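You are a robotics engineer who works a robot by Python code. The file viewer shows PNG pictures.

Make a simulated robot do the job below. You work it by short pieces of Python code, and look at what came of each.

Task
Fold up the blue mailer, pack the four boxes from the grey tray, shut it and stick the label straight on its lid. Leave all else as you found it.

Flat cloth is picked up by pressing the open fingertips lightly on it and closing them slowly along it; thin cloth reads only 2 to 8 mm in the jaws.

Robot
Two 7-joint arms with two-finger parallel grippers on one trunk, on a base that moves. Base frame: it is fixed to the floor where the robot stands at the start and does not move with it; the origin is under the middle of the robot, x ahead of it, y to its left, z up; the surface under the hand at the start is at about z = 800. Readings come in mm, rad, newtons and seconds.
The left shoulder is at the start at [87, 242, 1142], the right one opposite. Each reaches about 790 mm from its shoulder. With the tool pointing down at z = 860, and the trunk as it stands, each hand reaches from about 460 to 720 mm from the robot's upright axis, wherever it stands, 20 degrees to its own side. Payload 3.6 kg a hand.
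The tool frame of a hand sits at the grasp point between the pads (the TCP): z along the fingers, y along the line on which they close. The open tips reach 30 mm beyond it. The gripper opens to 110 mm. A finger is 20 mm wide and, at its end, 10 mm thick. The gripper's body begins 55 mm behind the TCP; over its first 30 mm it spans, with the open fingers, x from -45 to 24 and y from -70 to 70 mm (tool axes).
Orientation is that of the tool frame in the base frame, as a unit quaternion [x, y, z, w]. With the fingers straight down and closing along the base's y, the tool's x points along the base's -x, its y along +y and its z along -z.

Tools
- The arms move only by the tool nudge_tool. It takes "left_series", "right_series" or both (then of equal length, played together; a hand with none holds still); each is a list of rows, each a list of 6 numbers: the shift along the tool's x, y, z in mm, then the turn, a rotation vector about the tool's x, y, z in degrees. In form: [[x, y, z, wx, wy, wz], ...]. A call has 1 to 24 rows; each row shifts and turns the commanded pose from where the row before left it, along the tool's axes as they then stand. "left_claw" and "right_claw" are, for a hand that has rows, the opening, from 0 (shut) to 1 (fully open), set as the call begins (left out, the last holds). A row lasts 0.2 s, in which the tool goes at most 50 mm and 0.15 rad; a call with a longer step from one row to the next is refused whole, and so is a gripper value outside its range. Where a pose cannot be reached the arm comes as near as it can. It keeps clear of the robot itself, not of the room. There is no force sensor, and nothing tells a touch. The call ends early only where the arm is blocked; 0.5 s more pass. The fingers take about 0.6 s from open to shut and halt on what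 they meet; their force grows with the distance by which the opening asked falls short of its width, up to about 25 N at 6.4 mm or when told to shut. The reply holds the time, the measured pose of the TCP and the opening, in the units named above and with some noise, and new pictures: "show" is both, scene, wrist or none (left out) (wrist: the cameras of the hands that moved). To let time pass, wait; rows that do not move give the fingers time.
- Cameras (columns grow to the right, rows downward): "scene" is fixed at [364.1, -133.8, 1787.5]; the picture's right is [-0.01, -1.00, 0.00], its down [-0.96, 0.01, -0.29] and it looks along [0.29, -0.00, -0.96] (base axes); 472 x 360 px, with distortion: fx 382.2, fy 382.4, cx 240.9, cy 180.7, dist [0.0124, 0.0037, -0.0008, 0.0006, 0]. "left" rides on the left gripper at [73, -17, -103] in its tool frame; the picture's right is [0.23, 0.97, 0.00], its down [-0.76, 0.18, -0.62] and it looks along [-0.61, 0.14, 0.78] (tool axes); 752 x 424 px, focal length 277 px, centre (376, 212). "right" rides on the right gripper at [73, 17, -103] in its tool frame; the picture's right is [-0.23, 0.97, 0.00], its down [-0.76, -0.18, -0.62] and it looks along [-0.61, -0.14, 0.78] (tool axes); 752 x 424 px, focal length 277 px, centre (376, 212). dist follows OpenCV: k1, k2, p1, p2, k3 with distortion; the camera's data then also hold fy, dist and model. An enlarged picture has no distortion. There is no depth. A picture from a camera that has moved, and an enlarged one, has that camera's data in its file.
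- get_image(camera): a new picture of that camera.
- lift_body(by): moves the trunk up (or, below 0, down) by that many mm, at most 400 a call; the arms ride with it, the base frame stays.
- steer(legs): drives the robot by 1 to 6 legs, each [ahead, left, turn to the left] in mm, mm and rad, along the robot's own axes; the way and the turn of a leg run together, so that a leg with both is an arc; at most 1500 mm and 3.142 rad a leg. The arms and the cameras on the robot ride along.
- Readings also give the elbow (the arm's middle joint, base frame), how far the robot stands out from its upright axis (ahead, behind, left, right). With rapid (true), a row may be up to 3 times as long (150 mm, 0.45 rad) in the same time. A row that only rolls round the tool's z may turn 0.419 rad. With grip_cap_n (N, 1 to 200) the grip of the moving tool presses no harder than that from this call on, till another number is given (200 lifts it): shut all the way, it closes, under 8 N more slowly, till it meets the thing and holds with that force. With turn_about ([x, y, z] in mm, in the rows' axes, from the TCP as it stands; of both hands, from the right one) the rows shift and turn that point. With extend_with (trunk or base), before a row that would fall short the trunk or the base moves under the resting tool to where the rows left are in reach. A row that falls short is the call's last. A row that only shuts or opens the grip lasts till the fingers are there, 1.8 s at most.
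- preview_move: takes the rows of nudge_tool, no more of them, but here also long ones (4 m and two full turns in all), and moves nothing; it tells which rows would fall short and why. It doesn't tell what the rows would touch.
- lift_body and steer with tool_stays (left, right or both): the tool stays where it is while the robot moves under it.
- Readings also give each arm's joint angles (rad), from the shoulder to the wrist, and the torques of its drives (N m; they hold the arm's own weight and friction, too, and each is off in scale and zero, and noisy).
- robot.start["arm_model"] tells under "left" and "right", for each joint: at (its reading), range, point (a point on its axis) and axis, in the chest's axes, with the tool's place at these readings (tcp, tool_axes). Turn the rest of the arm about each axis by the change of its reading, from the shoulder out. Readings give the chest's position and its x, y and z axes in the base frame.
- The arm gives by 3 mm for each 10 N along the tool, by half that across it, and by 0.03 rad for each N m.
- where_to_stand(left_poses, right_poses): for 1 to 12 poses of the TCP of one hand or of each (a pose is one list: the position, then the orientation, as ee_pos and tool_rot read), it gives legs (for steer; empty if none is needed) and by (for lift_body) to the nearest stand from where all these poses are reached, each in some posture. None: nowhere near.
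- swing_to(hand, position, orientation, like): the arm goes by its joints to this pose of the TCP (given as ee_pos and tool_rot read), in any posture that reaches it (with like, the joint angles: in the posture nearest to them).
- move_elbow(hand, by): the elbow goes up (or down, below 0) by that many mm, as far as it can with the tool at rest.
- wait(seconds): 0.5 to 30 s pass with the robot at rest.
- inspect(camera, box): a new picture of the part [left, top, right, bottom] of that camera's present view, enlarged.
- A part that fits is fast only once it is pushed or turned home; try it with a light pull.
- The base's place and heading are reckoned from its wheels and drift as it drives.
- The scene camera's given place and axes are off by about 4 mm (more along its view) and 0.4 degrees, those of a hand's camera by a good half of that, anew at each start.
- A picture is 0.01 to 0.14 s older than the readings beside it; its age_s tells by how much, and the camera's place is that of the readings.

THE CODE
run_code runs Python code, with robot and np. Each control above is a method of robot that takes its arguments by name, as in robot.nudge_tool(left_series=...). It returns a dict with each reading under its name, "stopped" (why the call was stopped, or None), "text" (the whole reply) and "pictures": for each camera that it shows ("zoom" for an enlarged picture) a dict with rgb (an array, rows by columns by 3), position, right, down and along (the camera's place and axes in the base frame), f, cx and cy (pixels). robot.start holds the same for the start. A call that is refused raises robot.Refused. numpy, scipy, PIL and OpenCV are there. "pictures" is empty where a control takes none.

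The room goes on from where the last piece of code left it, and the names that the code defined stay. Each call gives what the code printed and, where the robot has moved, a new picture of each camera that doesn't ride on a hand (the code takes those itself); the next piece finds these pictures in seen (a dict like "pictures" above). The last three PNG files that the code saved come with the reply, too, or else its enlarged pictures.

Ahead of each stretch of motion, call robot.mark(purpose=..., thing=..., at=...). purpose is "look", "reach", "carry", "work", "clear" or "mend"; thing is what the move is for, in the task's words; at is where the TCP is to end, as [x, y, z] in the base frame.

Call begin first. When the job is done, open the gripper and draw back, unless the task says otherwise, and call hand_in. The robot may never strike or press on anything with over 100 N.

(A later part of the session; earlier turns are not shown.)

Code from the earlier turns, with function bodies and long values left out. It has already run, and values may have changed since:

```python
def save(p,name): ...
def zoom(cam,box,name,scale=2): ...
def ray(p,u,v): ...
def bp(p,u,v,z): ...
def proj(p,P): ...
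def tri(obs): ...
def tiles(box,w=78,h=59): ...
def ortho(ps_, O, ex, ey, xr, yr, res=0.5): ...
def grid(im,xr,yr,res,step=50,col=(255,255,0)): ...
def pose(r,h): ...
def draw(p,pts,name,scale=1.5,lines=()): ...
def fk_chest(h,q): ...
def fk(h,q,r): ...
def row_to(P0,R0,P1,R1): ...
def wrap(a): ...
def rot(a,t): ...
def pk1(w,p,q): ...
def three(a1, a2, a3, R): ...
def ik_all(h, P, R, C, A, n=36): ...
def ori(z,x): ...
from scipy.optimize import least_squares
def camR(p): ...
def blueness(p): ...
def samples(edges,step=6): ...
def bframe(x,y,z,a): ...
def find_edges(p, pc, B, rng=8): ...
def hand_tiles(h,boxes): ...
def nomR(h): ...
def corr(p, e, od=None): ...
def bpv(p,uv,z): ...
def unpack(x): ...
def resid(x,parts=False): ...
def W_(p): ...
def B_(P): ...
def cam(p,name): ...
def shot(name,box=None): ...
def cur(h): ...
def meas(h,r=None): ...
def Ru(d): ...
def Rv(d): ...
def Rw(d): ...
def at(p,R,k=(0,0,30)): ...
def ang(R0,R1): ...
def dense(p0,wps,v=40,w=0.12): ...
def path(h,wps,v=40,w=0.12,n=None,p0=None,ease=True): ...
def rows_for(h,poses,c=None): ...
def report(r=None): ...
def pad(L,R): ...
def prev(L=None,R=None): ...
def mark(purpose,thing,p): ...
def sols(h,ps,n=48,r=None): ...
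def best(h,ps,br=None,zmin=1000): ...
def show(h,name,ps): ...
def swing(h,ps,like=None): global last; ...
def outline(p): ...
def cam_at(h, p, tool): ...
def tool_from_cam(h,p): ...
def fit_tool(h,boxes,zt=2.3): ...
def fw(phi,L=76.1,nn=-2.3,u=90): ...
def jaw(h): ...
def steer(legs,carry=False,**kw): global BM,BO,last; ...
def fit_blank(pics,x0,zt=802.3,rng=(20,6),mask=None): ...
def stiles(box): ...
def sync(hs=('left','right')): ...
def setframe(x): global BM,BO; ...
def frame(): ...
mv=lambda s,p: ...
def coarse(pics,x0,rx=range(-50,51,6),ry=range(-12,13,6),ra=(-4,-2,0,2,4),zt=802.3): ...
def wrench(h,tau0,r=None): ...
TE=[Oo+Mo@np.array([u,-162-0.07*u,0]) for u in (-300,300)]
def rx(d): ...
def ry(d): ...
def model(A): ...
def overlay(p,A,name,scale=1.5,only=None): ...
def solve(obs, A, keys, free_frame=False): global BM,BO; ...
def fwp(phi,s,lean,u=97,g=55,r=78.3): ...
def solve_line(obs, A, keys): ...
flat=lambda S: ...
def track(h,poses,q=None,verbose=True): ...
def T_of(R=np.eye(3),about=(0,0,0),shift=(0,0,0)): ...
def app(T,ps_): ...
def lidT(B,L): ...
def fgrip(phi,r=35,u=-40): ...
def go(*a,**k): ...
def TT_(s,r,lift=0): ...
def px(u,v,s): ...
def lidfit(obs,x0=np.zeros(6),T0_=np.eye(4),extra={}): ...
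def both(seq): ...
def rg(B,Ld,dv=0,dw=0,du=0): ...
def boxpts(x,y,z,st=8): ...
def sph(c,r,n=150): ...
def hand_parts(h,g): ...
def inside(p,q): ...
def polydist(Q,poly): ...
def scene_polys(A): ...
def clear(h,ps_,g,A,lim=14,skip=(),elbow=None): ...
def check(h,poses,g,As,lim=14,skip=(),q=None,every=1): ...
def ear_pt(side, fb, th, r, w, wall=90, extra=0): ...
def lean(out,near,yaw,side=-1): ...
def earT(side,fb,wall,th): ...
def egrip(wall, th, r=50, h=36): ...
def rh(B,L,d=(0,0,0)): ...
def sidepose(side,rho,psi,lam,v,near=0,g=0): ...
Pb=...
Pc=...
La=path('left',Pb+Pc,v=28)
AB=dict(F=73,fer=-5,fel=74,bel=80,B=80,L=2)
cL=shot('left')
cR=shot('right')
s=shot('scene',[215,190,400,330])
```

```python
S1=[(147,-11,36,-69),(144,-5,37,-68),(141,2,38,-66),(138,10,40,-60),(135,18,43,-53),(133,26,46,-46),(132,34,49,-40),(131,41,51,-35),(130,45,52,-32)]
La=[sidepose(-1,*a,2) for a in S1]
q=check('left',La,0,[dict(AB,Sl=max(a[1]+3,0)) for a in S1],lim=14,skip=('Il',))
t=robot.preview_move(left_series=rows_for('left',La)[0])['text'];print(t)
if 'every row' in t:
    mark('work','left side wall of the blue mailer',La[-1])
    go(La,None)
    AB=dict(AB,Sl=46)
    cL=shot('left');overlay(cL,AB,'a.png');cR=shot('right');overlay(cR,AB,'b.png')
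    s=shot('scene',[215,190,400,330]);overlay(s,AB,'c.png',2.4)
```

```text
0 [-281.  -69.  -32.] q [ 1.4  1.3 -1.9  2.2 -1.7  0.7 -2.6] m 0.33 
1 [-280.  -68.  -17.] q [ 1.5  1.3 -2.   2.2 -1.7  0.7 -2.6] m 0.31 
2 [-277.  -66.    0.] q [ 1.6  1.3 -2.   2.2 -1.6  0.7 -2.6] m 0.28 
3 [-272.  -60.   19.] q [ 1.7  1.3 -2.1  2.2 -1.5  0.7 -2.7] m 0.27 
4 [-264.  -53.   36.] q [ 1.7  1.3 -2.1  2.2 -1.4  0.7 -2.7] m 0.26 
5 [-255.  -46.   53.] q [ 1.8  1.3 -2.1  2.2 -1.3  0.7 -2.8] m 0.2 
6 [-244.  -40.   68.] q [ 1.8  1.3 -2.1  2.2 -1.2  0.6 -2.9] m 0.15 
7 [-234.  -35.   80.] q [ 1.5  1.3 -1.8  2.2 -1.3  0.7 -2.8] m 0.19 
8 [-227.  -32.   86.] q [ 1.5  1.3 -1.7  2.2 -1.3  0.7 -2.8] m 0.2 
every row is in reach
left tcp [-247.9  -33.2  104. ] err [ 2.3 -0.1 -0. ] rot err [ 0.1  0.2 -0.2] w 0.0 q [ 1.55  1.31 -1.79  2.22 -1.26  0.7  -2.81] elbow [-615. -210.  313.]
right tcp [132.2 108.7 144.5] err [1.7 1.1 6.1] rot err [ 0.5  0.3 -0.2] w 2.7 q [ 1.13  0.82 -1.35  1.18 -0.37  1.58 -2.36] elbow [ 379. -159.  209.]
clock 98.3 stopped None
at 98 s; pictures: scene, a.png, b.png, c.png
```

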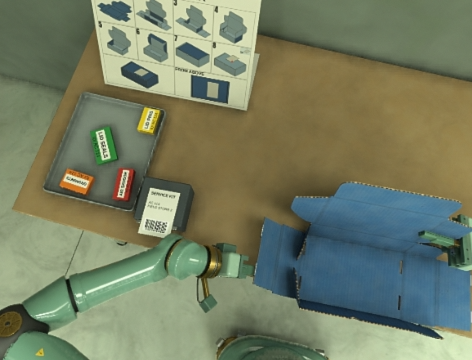

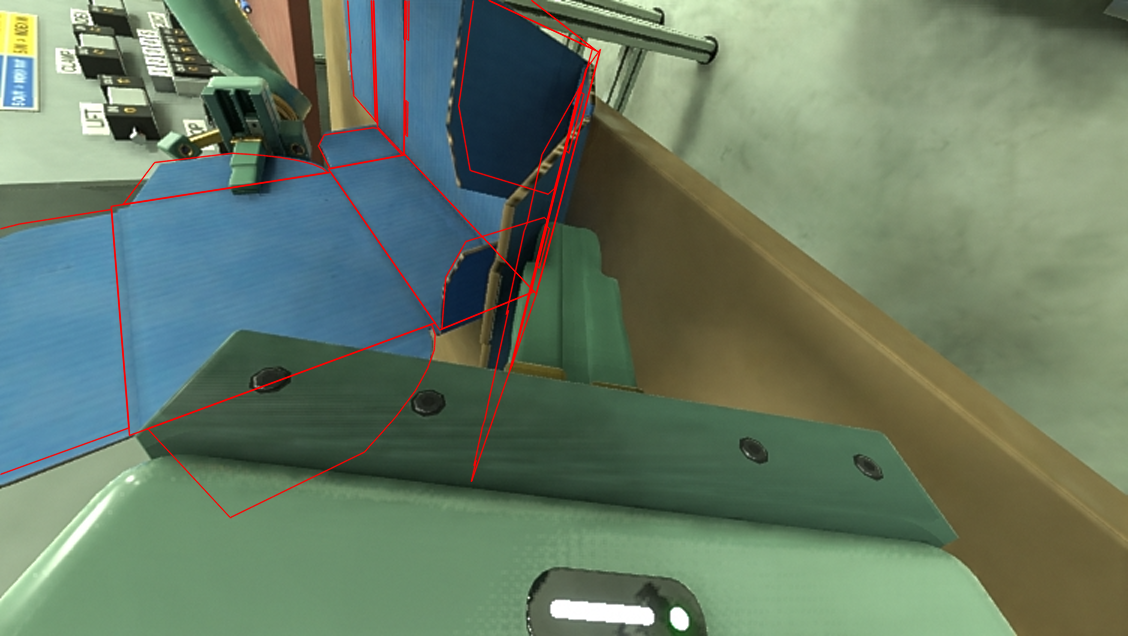

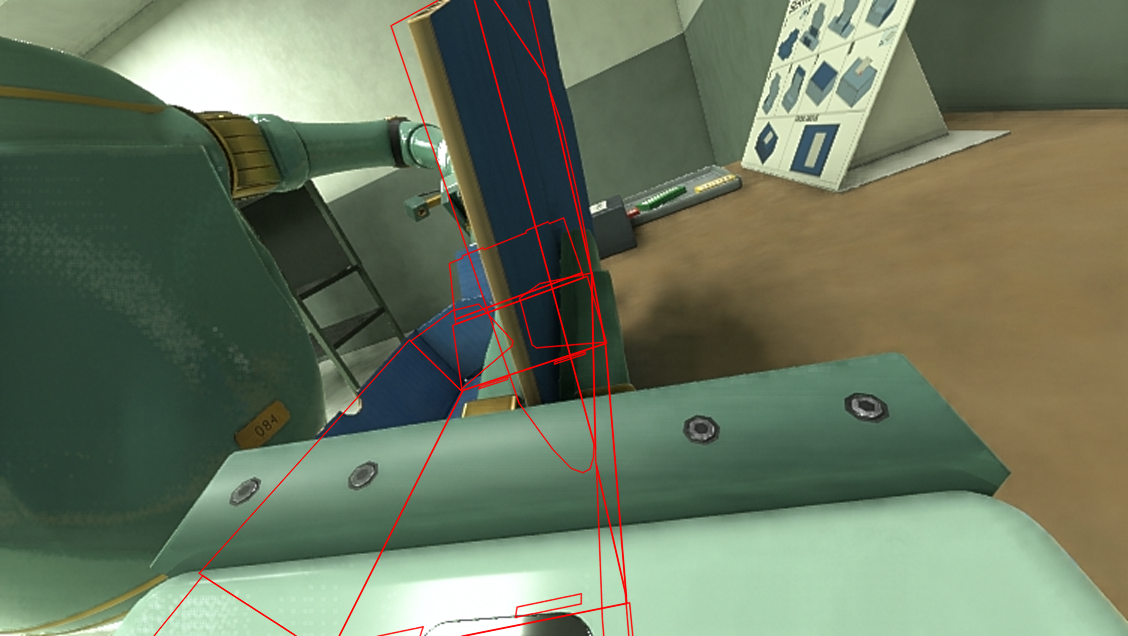

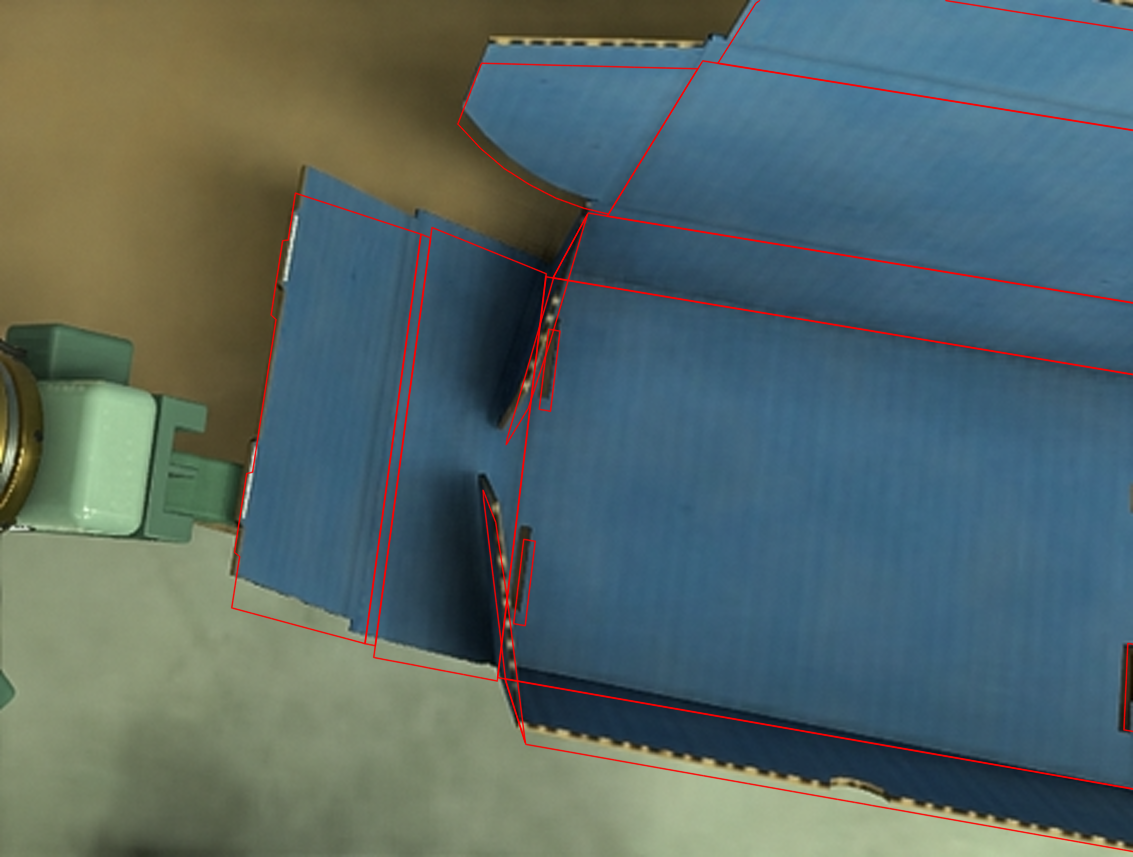

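```python
def solve2(obs,A,keys,roll=True,pri=30):
    f0=frame()
    def mk(x):
        A2=dict(A);A2.update(zip(keys,x))
        for s_ in 'lr':
            if 'a'+s_ in A2: A2['t'+s_]=A2['I'+s_]=A2['a'+s_]/2
        y=x[len(keys):];setframe(f0+y[:3]*[1,1,0.005])
        if roll: A2['T']=T_of(Rv(y[3]*0.3),(128*roll,0,0))
        return A2
    def f(x):
        m=model(mk(x));out=[]
        for p,u,v,k_,i in obs:
            o,d=ray(p,u,v);out.append(np.cross(W_(m[k_][i])-o,d))
        return np.concatenate(out+[x[len(keys):]/pri])
    s=least_squares(f,[A.get(k_,0.) for k_ in keys]+[0,0,0,0]);A2=mk(s.x)
    print({k_:round(float(A2[k_]),1) for k_ in keys},'shift',(bframe(f0[0],f0[1],0,f0[2])[1].T@np.array([*(frame()-f0)[:2],0]))[:2].round(1),'yaw',np.degrees(frame()[2]-f0[2]).round(2),'roll',(s.x[-1]*.3).round(2),'res',np.linalg.norm(s.fun[:-4].reshape(-1,3),axis=1).round(1));return A2
S_=lambda u,v,k_,i:(s,*px(u,v,2.4),k_,i);L_=lambda u,v,k_,i:(cL,*px(u,v,1.5),k_,i)
fprev=frame()
AB=solve2([S_(305,167,'Il',10),S_(238,575,'Il',1),S_(419,211,'Sl',2),S_(352,630,'Sl',1),S_(497,665,'Sl',0),S_(521,527,'slotl-1',1),S_(1128,646,'slotr-1',0),S_(520,722,'F',4),S_(490,44,'dl',7),S_(465,110,'dl',6),
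  L_(508,200,'Il',1),L_(586,121,'Sl',1),L_(462,185,'fel',3),L_(130,435,'L',2),L_(437,332,'B',2)],dict(AB,Sl=38,al=18),['Sl','al','F','fel','B','L'])
overlay(cL,AB,'a.png');overlay(s,AB,'c.png',2.4)
```

```text
{'Sl': 41.0, 'al': 12.4, 'F': 73.0, 'fel': 76.4, 'B': 83.4, 'L': -2.4} shift [-1.6  3.7] yaw -1.53 roll 0.46 res [2.3 1.2 3.2 1.1 3.1 2.8 3.  0.6 1.2 0.7 2.6 7.6 0.2 1.5 1.8]
at 98 s; pictures: a.png, c.png
```

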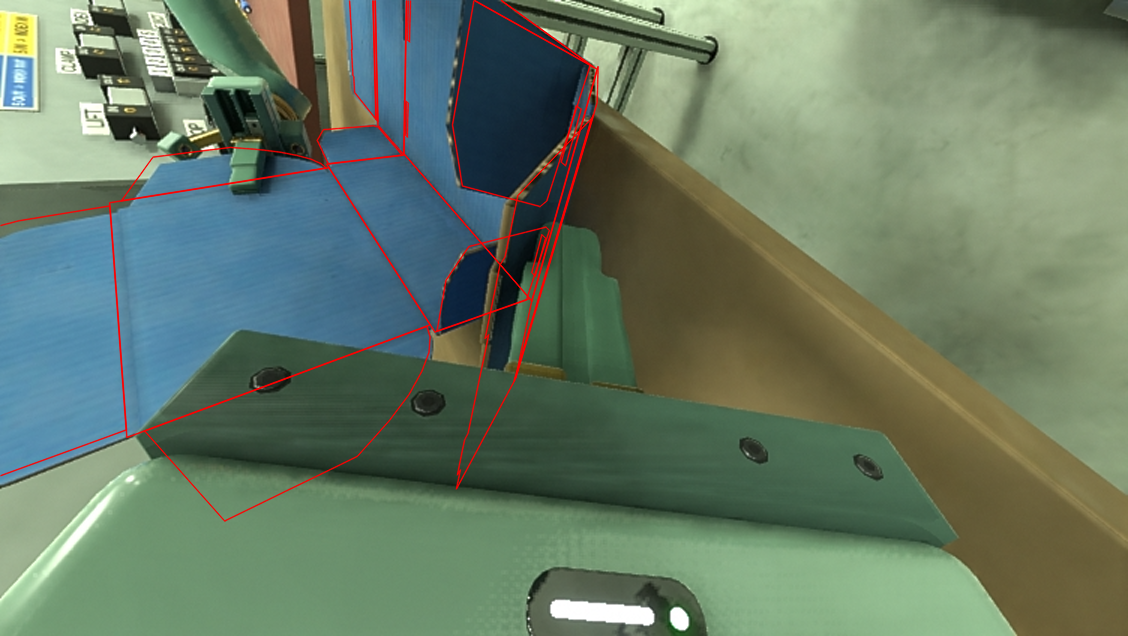

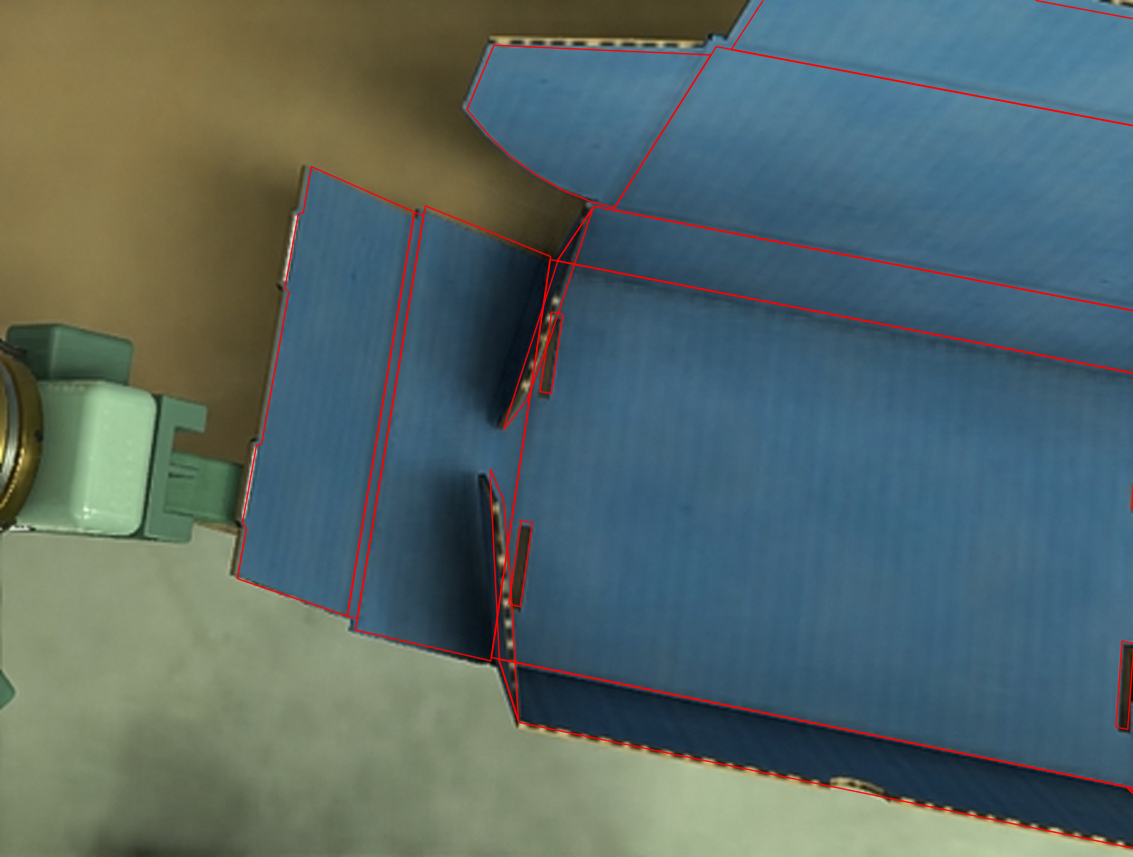

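```python
def Kpose(side,x,w,lam,v,g,k='back'):
    # pose by the box-side finger's tip: its back corner, or its pad edge; or by the outer finger's pad edge
    R=lean(lam,0,0,side);sy=np.sign(-side*R[0,1])
    y={'back':sy*(g/2+10),'pad':sy*g/2,'outer':-sy*g/2}[k]
    return at([side*x,v,w],R,(0,y,30))
print(cur('left')[0]+cur('left')[1]@np.array([0,-10,30]))
G=50
S2=[(131,57,50,-40),(133,64,48,-39),(135,72,46,-38),(136,80,45,-37),(137,87,44,-36),(138,92,43,-35),(138,94,43,-35)]
La=[sidepose(-1,*a,0,G) for a in S2]
print([ (p[0]-cur('left')[0]).round() for p in La[:2]])
q=check('left',La,G,[dict(AB,Sl=min(a[1]-5,90),fel=85,bel=85) for a in S2],lim=14,skip=('Il',))
t=robot.preview_move(left_series=rows_for('left',La)[0])['text'];print(t)
if 'every row' in t:
    go(La,None,lc=G/110)
    AB=dict(AB,Sl=88,fel=88,bel=88,tl=8,Il=8,al=16)
    cL=shot('left');overlay(cL,AB,'a.png');cR=shot('right');overlay(cR,AB,'b.png')
    s=shot('scene',[255,215,375,325]);overlay(s,AB,'c.png',2.4)
```

```text
[-217.7914  -41.5524   93.4239]
[array([ 2.,  3., -0.]), array([15.,  4., 11.])]
0 [-222.  -40.   85.] q [ 1.5  1.3 -1.7  2.2 -1.3  0.8 -2.8] m 0.17 
1 [-210.  -39.   95.] q [ 1.5  1.2 -1.7  2.2 -1.4  0.8 -2.7] m 0.29 
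2 [-195.  -38.  105.] q [ 1.6  1.2 -1.7  2.2 -1.5  0.9 -2.5] m 0.27 
3 [-177.  -37.  111.] q [ 1.5  1.1 -1.6  2.3 -1.6  0.9 -2.4] m 0.25 
4 [-161.  -36.  114.] q [ 1.5  1.1 -1.6  2.3 -1.7  0.9 -2.3] m 0.25 
5 [-149.  -35.  116.] q [ 1.5  1.  -1.6  2.3 -1.7  0.9 -2.3] m 0.25 
6 [-144.  -35.  115.] q [ 1.5  1.  -1.5  2.3 -1.7  0.9 -2.3] m 0.25 
every row is in reach
left tcp [-164.8  -36.1  137. ] err [ 0.1 -1.1 -0.2] rot err [ 0.3  0.3 -0.2] w 49.8 q [ 1.77  0.99 -1.83  2.26 -1.62  0.78 -2.22] elbow [-557. -140.  339.]
right tcp [130.8 108.4 144.4] err [1.5 1.  6. ] rot err [ 0.6  0.2 -0.2] w 2.7 q [ 1.13  0.82 -1.35  1.18 -0.38  1.59 -2.36] elbow [ 382. -151.  212.]
clock 100.1 stopped None
at 100 s; pictures: scene, a.png, b.png, c.png
```

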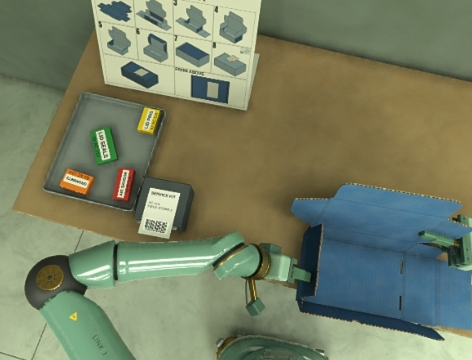

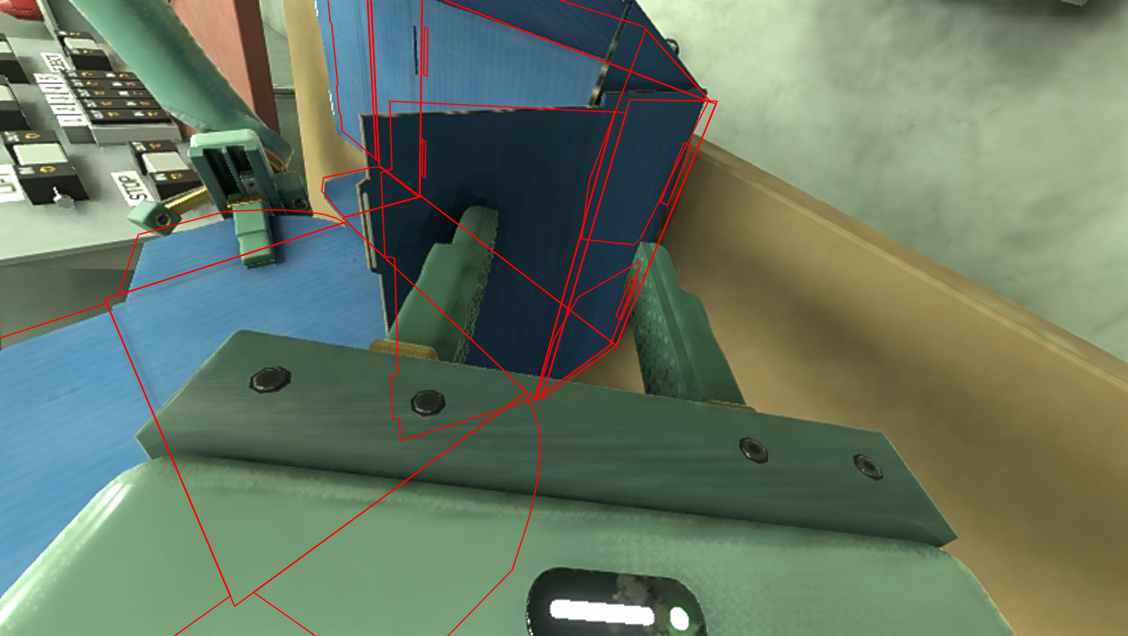

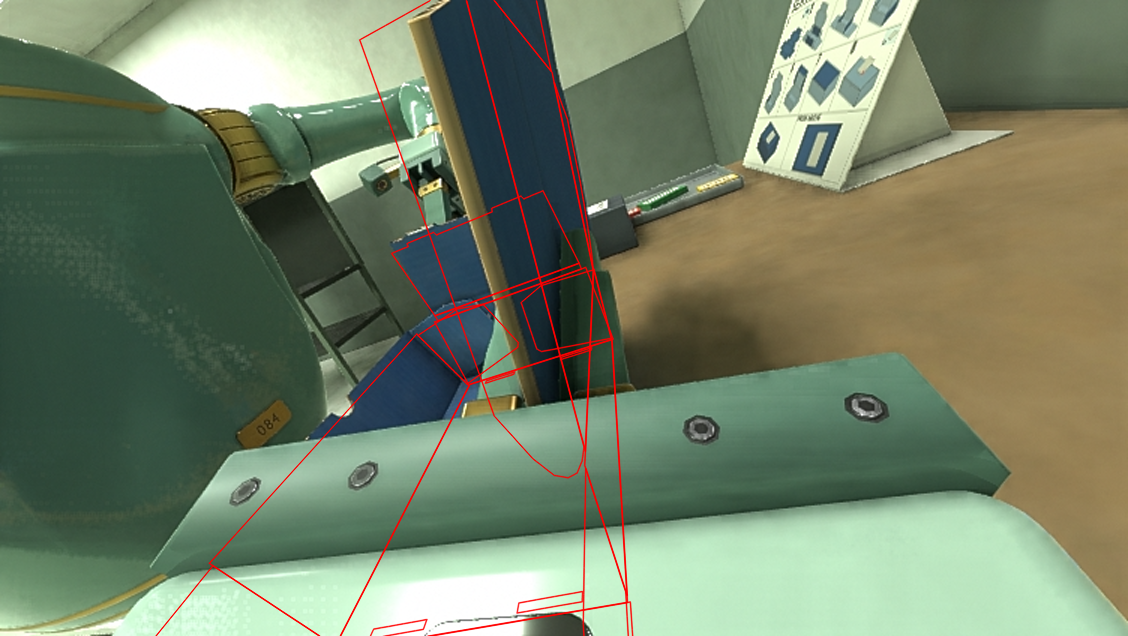

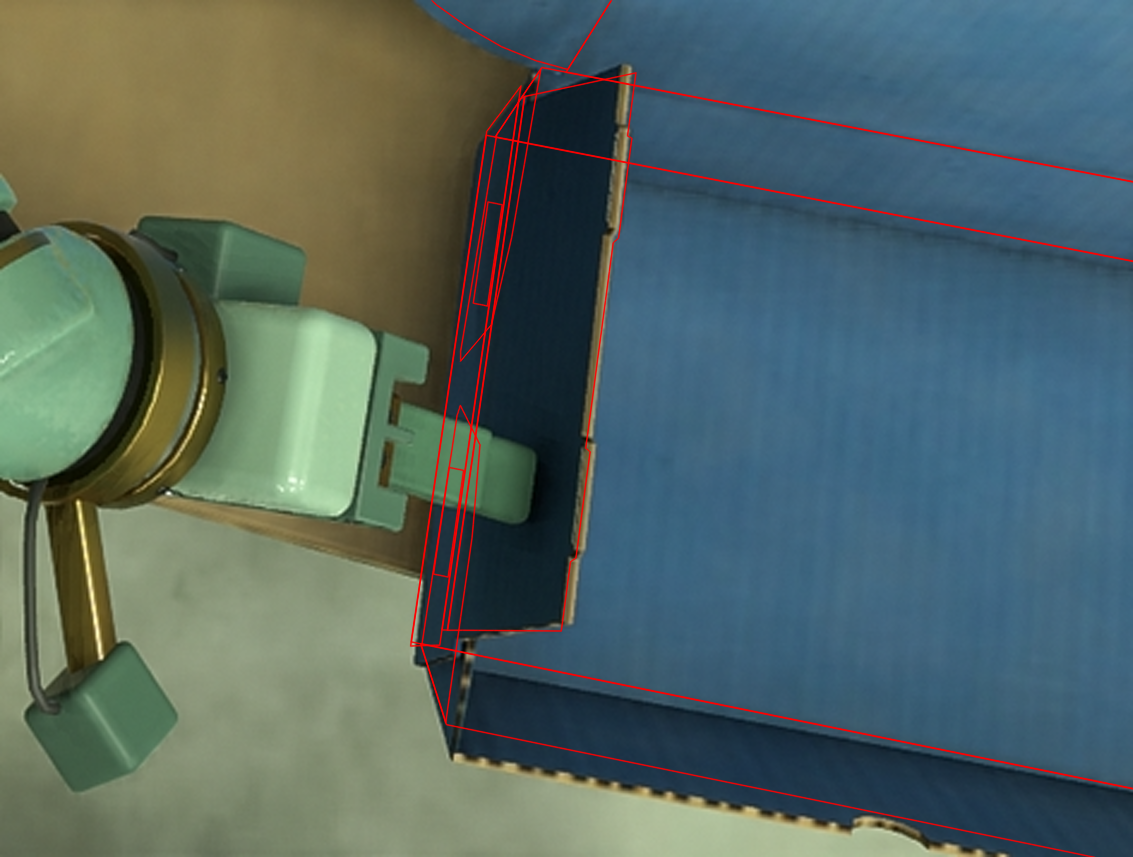

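```python
R_=lambda u,v,k_,i:(cR,*px(u,v,1.5),k_,i)
AB=solve2([S_(572,624,'Il',1),S_(632,68,'Il',10),S_(457,754,'F',4),S_(856,828,'F',5),S_(422,662,'Sl',0),L_(360,117,'Il',1),L_(594,106,'Sl',1),L_(703,92,'Sl',0),L_(414,26,'slotr-1',2),L_(414,73,'slotr-1',1),R_(391,243,'Il',1),R_(409,329,'F',4),L_(110,310,'L',1),L_(346,222,'B',1)],AB,['Sl','al','F','B','L'])
overlay(cL,AB,'a.png');overlay(s,AB,'c.png',2.4)
z=shot('right',[255,150,345,270]);overlay(z,AB,'b.png',2,only=['F','fel'])
```

```text
{'Sl': 89.8, 'al': 5.1, 'F': 68.7, 'B': 78.1, 'L': 0.5} shift [3.2 0.9] yaw 0.11 roll 2.1 res [2.9 1.8 3.3 1.3 5.  2.5 4.4 3.2 5.6 5.5 3.1 4.4 3.1 3.6]
at 100 s; pictures: a.png, c.png, b.png
```

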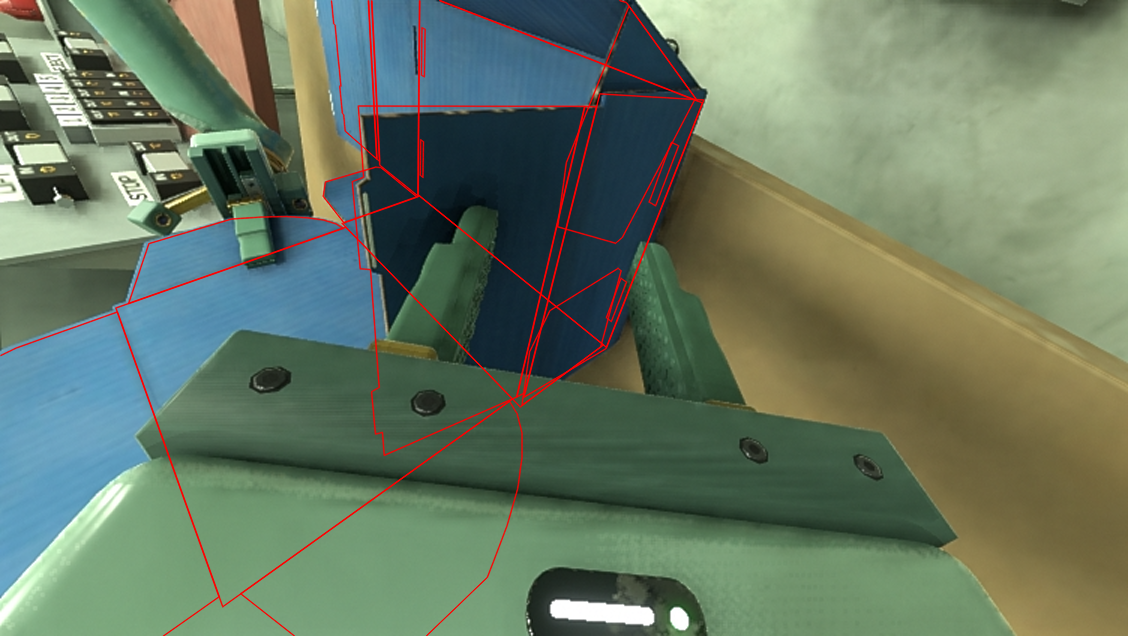

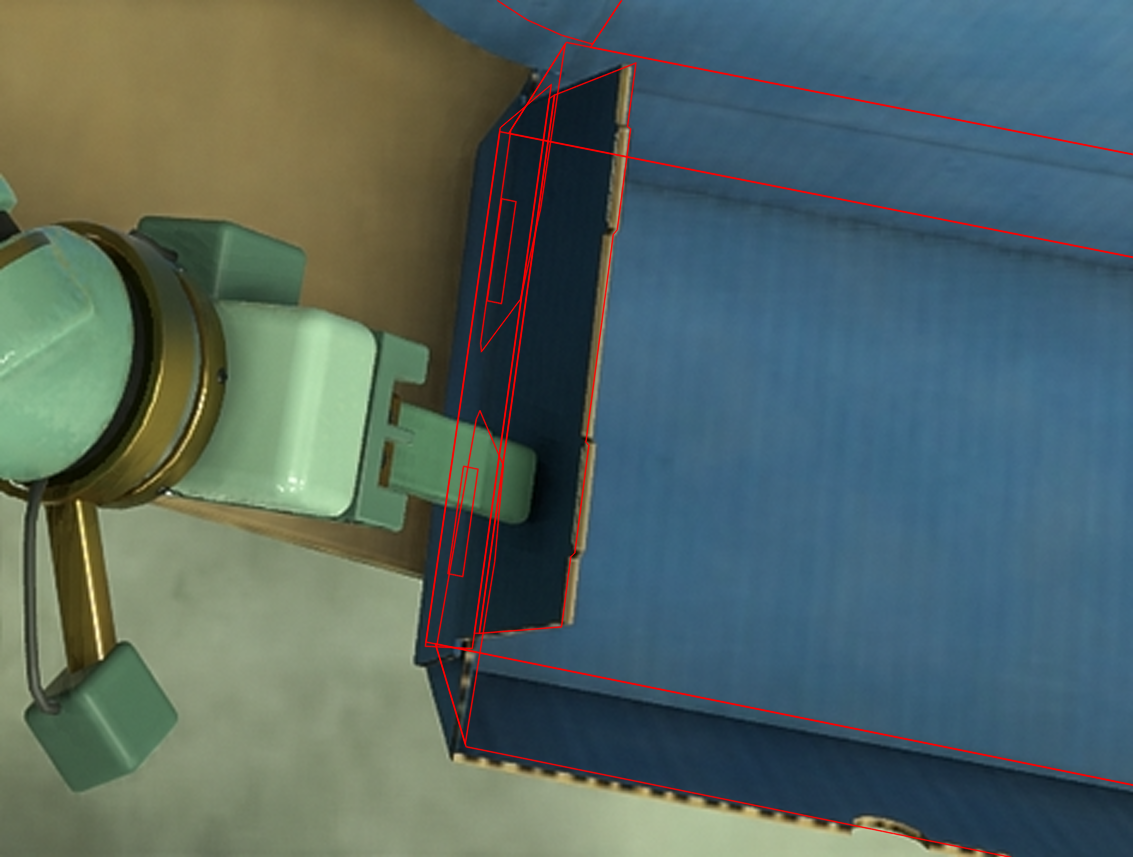

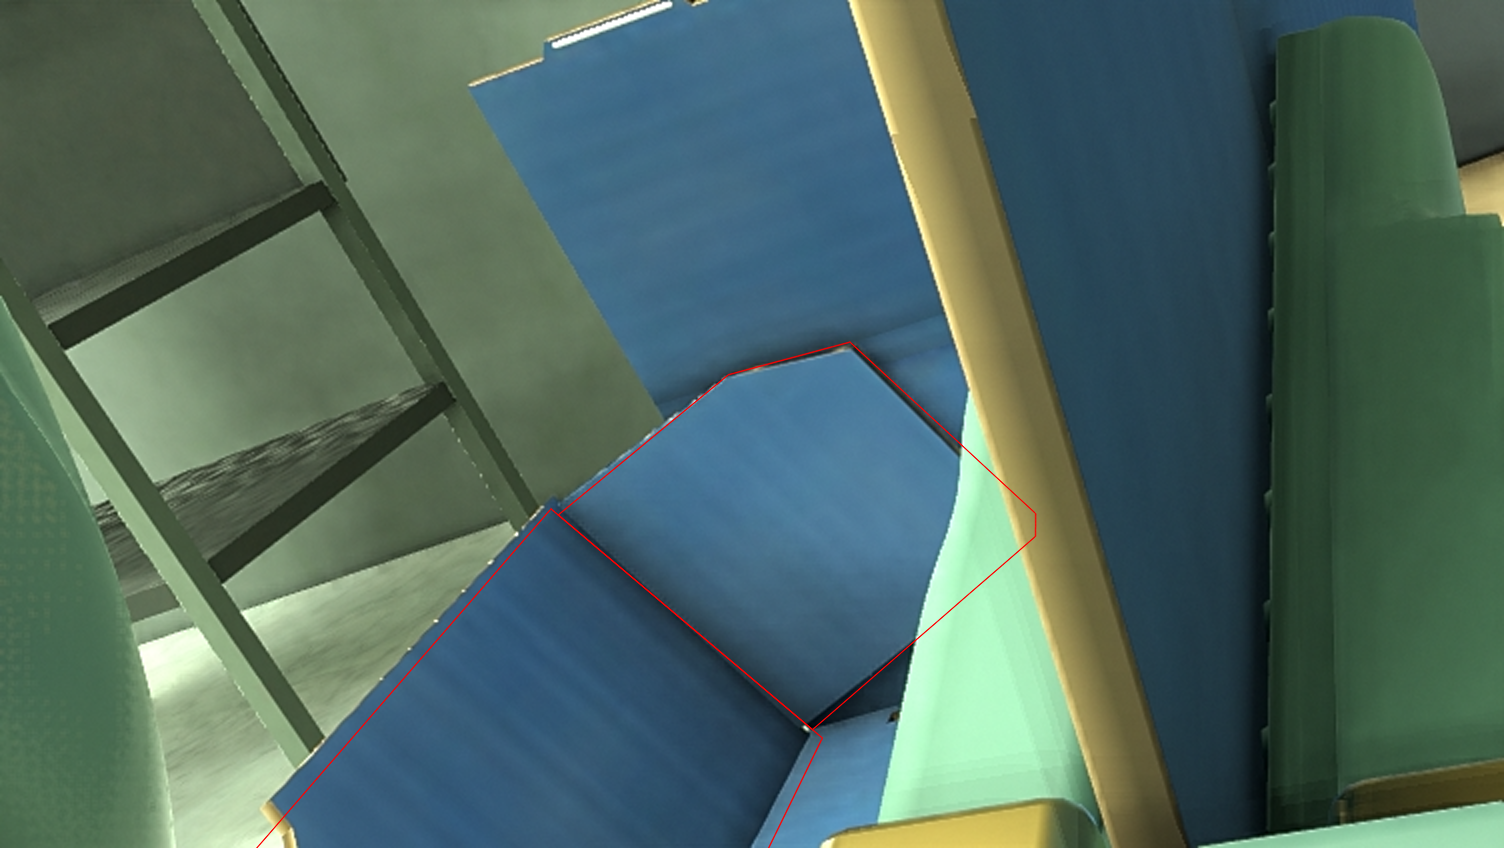

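```python
def solve3(obs,A,keys,side=1,pri=20):
    f0=frame()
    def mk(x):
        A2=dict(A);A2.update(zip(keys,x))
        for s_ in 'lr':
            if 'a'+s_ in A2: A2['t'+s_]=A2['I'+s_]=A2['a'+s_]/2
        y=x[len(keys):];setframe(f0+y[:3]*[1,1,0.005])
        A2['T']=T_of(Rv(y[3]*0.3)@Ru(-y[4]*0.3),(128*side,82,0));return A2
    def f(x):
        m=model(mk(x));out=[]
        for p,u,v,k_,i in obs:
            o,d=ray(p,u,v);out.append(np.cross(W_(m[k_][i])-o,d))
        return np.concatenate(out+[x[len(keys):]/pri])
    s_=least_squares(f,[A.get(k_,0.) for k_ in keys]+[0,0,0,0,0]);A2=mk(s_.x)
    print({k_:round(float(A2[k_]),1) for k_ in keys},'frame',frame()[:2].round(1),np.degrees(frame()[2]).round(2),'roll',(s_.x[-2]*.3).round(2),'front up',(s_.x[-1]*.3).round(2),'res',np.linalg.norm(s_.fun[:-5].reshape(-1,3),axis=1).round(1));return A2
print(fprev,np.degrees(fprev[2]))
AB=solve3([S_(572,624,'Il',1),S_(632,68,'Il',10),S_(457,754,'F',4),S_(856,828,'F',5),S_(422,662,'Sl',0),S_(537,72,'B',2),L_(360,117,'Il',1),L_(594,106,'Sl',1),L_(703,92,'Sl',0),L_(414,26,'slotr-1',2),L_(414,73,'slotr-1',1),R_(391,243,'Il',1),R_(409,329,'F',4),L_(110,310,'L',1),L_(346,222,'B',1)],AB,['Sl','al','F','B','L'])
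overlay(cL,AB,'a.png');overlay(s,AB,'c.png',2.4)
```

```text
[ 416.4384 -404.5504   -0.1661] -9.518432636140435
{'Sl': 91.9, 'al': 7.4, 'F': 68.4, 'B': 83.8, 'L': -1.4} frame [ 418.2 -404.5] -10.01 roll 0.28 front up 2.91 res [2.6 3.3 1.4 1.3 0.6 0.8 0.9 4.9 2.5 0.3 1.7 1.  3.  1.5 1.9]
at 100 s; pictures: a.png, c.png
```

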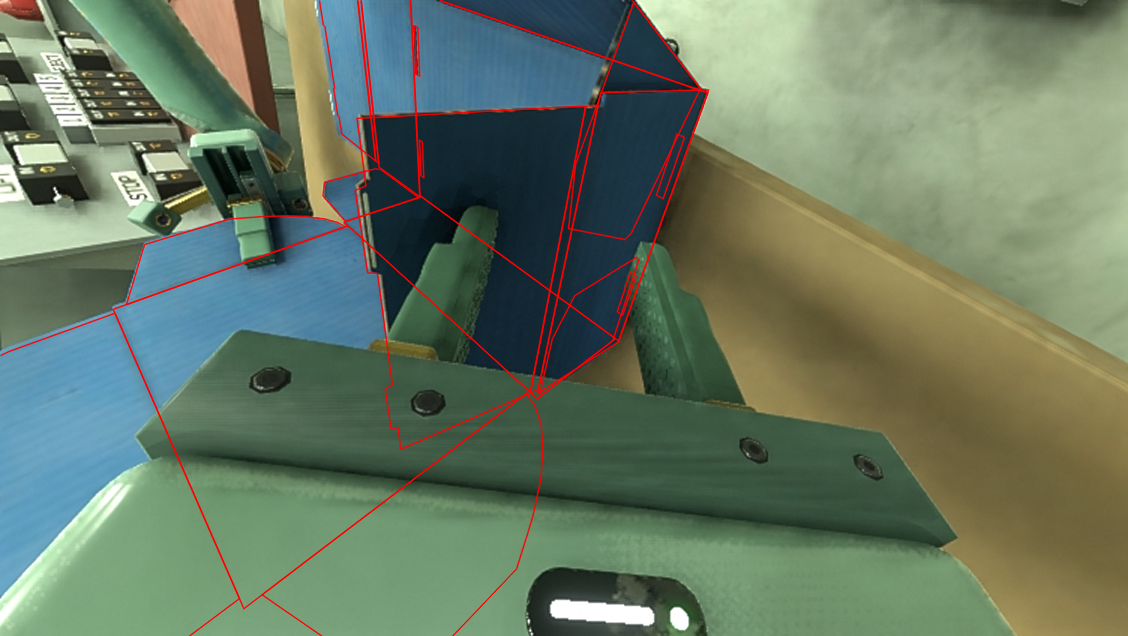

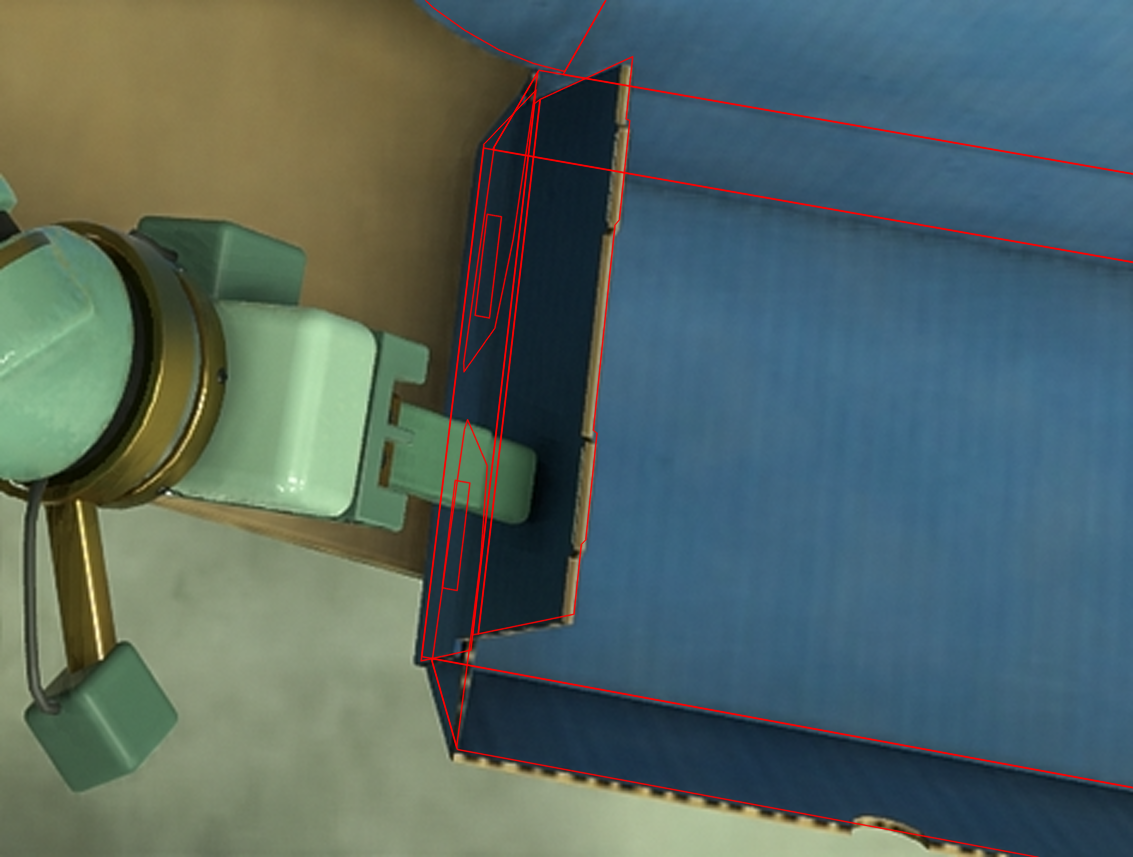

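```python
AB.pop('T');AB.pop('al')
def top_pt(al,r):
    a=np.radians(al);return np.array([128.5-6.2*np.sin(a/2),80.5+6.2*np.cos(a/2)])+r*np.array([-np.sin(a),np.cos(a)])+1.5*np.array([np.cos(a),np.sin(a)])
def foldpose(side,al,r,lam,v,g=50):
    k_='back' if al<90-(lam or 0) and lam is not None else 'pad'
    x,w=top_pt(al,r)
    if lam is None: lam=np.degrees(np.arccos(min(1,(131.3-x)/g)))
    return Kpose(side,x,w,lam,v,g,k_)
F1=[(17,52,43),(27,47,42),(38,44,41),(50,34,40),(62,34,39),(73,34,38),(83,34,None),(92,34.5,None)]
La=[foldpose(-1,a,r,l,-33) for a,r,l in F1]
Rp=[rh(*a) for a in ((80,0),(80,0),(81,-1),(83,-2),(85,-3),(86,-4))]
print(np.round([p[0] for p in [cur('left')]+La]))
q=check('left',La,G,[dict(AB,Sl=90,tl=a[0]/2,Il=a[0]/2,B=86) for a in F1],lim=10)
t=robot.preview_move(left_series=rows_for('left',La)[0])['text'];print(t)
if 'every row' in t:
    mark('work','left inner wall of the blue mailer',La[-1])
    go(La,Rp)
    AB=dict(AB,Sl=90,fel=90,bel=90,tl=46,Il=46,B=86,L=-3,F=80)
    cL=shot('left');overlay(cL,AB,'a.png')
    z=shot('right',[255,170,345,270]);overlay(z,AB,'b.png',1.5,only=['F','fel','Il'])
    s=shot('scene',[255,215,375,325]);overlay(s,AB,'c.png',2.4)
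```

```text
[[-167.  -30.  137.]
 [-160.  -33.  135.]
 [-153.  -33.  128.]
 [-147.  -33.  122.]
 [-139.  -33.  116.]
 [-134.  -33.  111.]
 [-131.  -33.  105.]
 [-129.  -33.  100.]
 [-127.  -33.   96.]]
0 [-139.  -33.  113.] q [ 1.8  1.  -1.9  2.3 -1.7  0.7 -2.1] m 0.24 f-/Il:1
1 [-133.  -33.  106.] q [ 1.7  0.9 -1.8  2.3 -1.7  0.8 -2.1] m 0.24 f-/Il:1
2 [-127.  -33.   99.] q [ 1.7  0.9 -1.8  2.3 -1.8  0.8 -2.1] m 0.25 f-/Il:1
3 [-120.  -33.   93.] q [ 1.7  0.9 -1.8  2.2 -1.8  0.8 -2. ] m 0.26 f-/Il:1
4 [-115.  -33.   87.] q [ 1.7  0.9 -1.8  2.2 -1.9  0.8 -2. ] m 0.27 f+/fel:7 f+/Sl:6 f-/Il:1
5 [-112.  -33.   81.] q [ 1.6  0.8 -1.8  2.2 -1.9  0.9 -2. ] m 0.28 f+/fel:4 f+/Sl:4 f-/Il:1
6 [-111.  -33.   76.] q [ 1.6  0.8 -1.7  2.2 -2.   0.9 -2. ] m 0.29 f+/fel:3 f+/Sl:3 f-/Il:1
7 [-110.  -33.   71.] q [ 1.6  0.8 -1.7  2.2 -2.   1.  -1.9] m 0.3 f+/fel:3 f+/Sl:3 f-/Il:1
every row is in reach
left tcp [-126.6  -34.   102.8] err [ 0.3 -1.   6.3] rot err [ 0.6 -1.2 -0. ] w 51.0 q [ 1.8   0.76 -1.92  2.22 -1.92  0.81 -1.86] elbow [-507.  -78.  340.]
right tcp [131.   95.9 145.9] err [1.1 0.6 6.2] rot err [ 1.2 -0.2  0.1] w 2.7 q [ 1.12  0.86 -1.34  1.25 -0.37  1.55 -2.39] elbow [ 387. -164.  210.]
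clock 102.1 stopped None
at 102 s; pictures: scene, a.png, b.png, c.png
```

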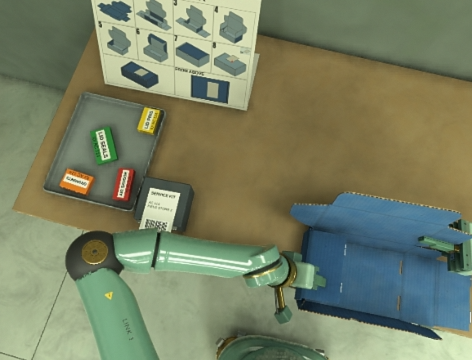

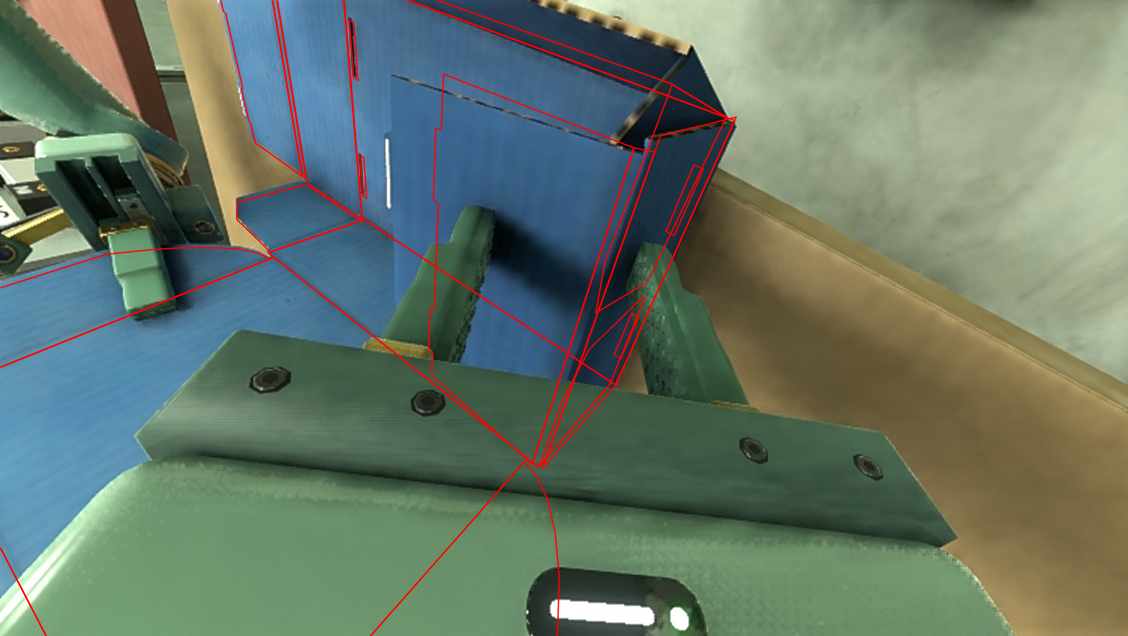

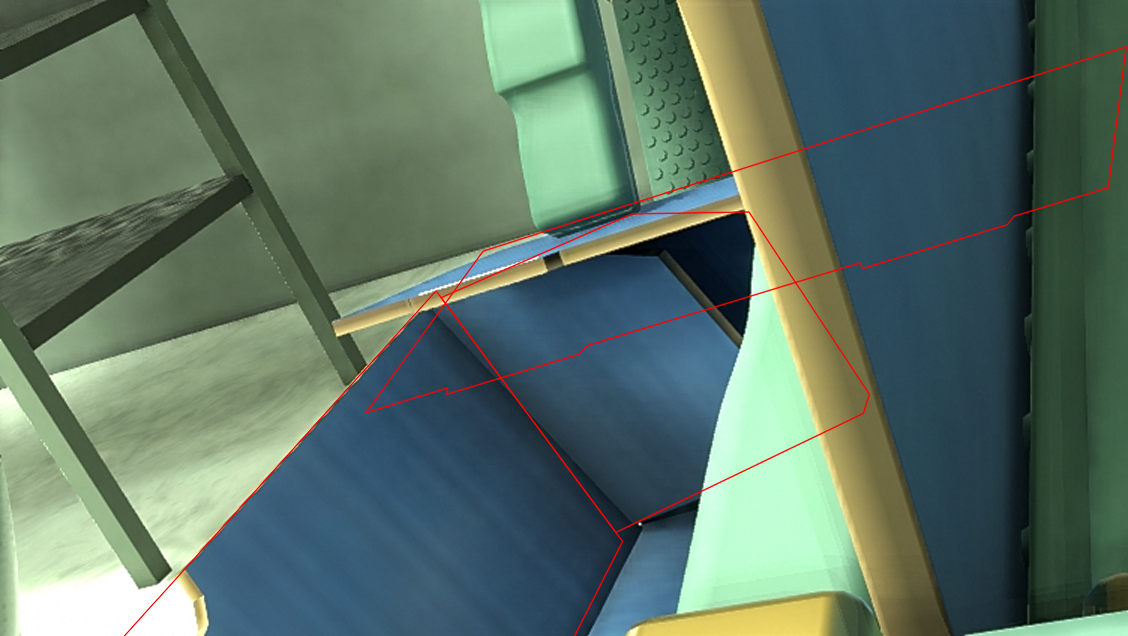

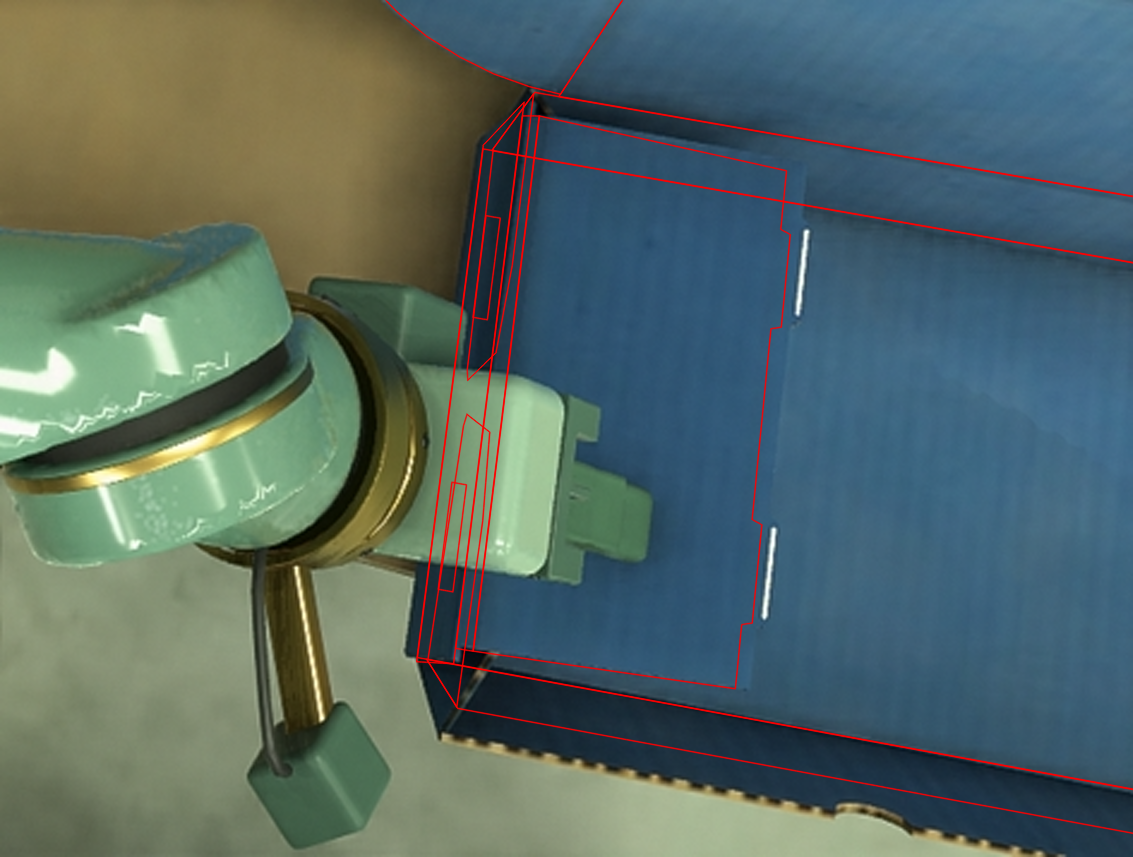

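```python
import inspect as _i
print(AB, frame())
print(cur('left'), meas('left'))
print(cur('right'), meas('right'))
```

```text
{'F': 80, 'fer': -5, 'fel': 90, 'bel': 90, 'B': 86, 'L': -3, 'Sl': 90, 'tl': 46, 'Il': 46} [ 418.2016 -404.5412   -0.1747]
(array([-126.8743,  -33.    ,   96.4518]), array([[-0.    , -0.8358,  0.549 ],
       [-1.    , -0.    ,  0.    ],
       [ 0.    , -0.549 , -0.8358]])) (array([-126.556 ,  -34.0129,  102.8   ]), array([[-0.0004, -0.8239,  0.5668],
       [-0.9999,  0.0062,  0.0083],
       [-0.0104, -0.5667, -0.8238]]))
(array([129.8868,  95.2879, 139.7062]), array([[ 0.2591,  0.0017, -0.9659],
       [ 0.134 ,  0.9903,  0.0377],
       [ 0.9565, -0.1392,  0.2563]])) (array([130.9822,  95.921 , 145.9   ]), array([[ 0.256 ,  0.001 , -0.9667],
       [ 0.1146,  0.9929,  0.0314],
       [ 0.9599, -0.1188,  0.2541]]))
at 102 s; pictures: none, as the robot has not moved
```

```python
s=shot('scene',[270,170,400,290]);cL=shot('left');cR=shot('right')
draw(s,[],'a.png',2.4);draw(cL,[],'b.png',1.5);draw(cR,[],'c.png',1.5)
```

```text
at 102 s; pictures: a.png, b.png, c.png
```

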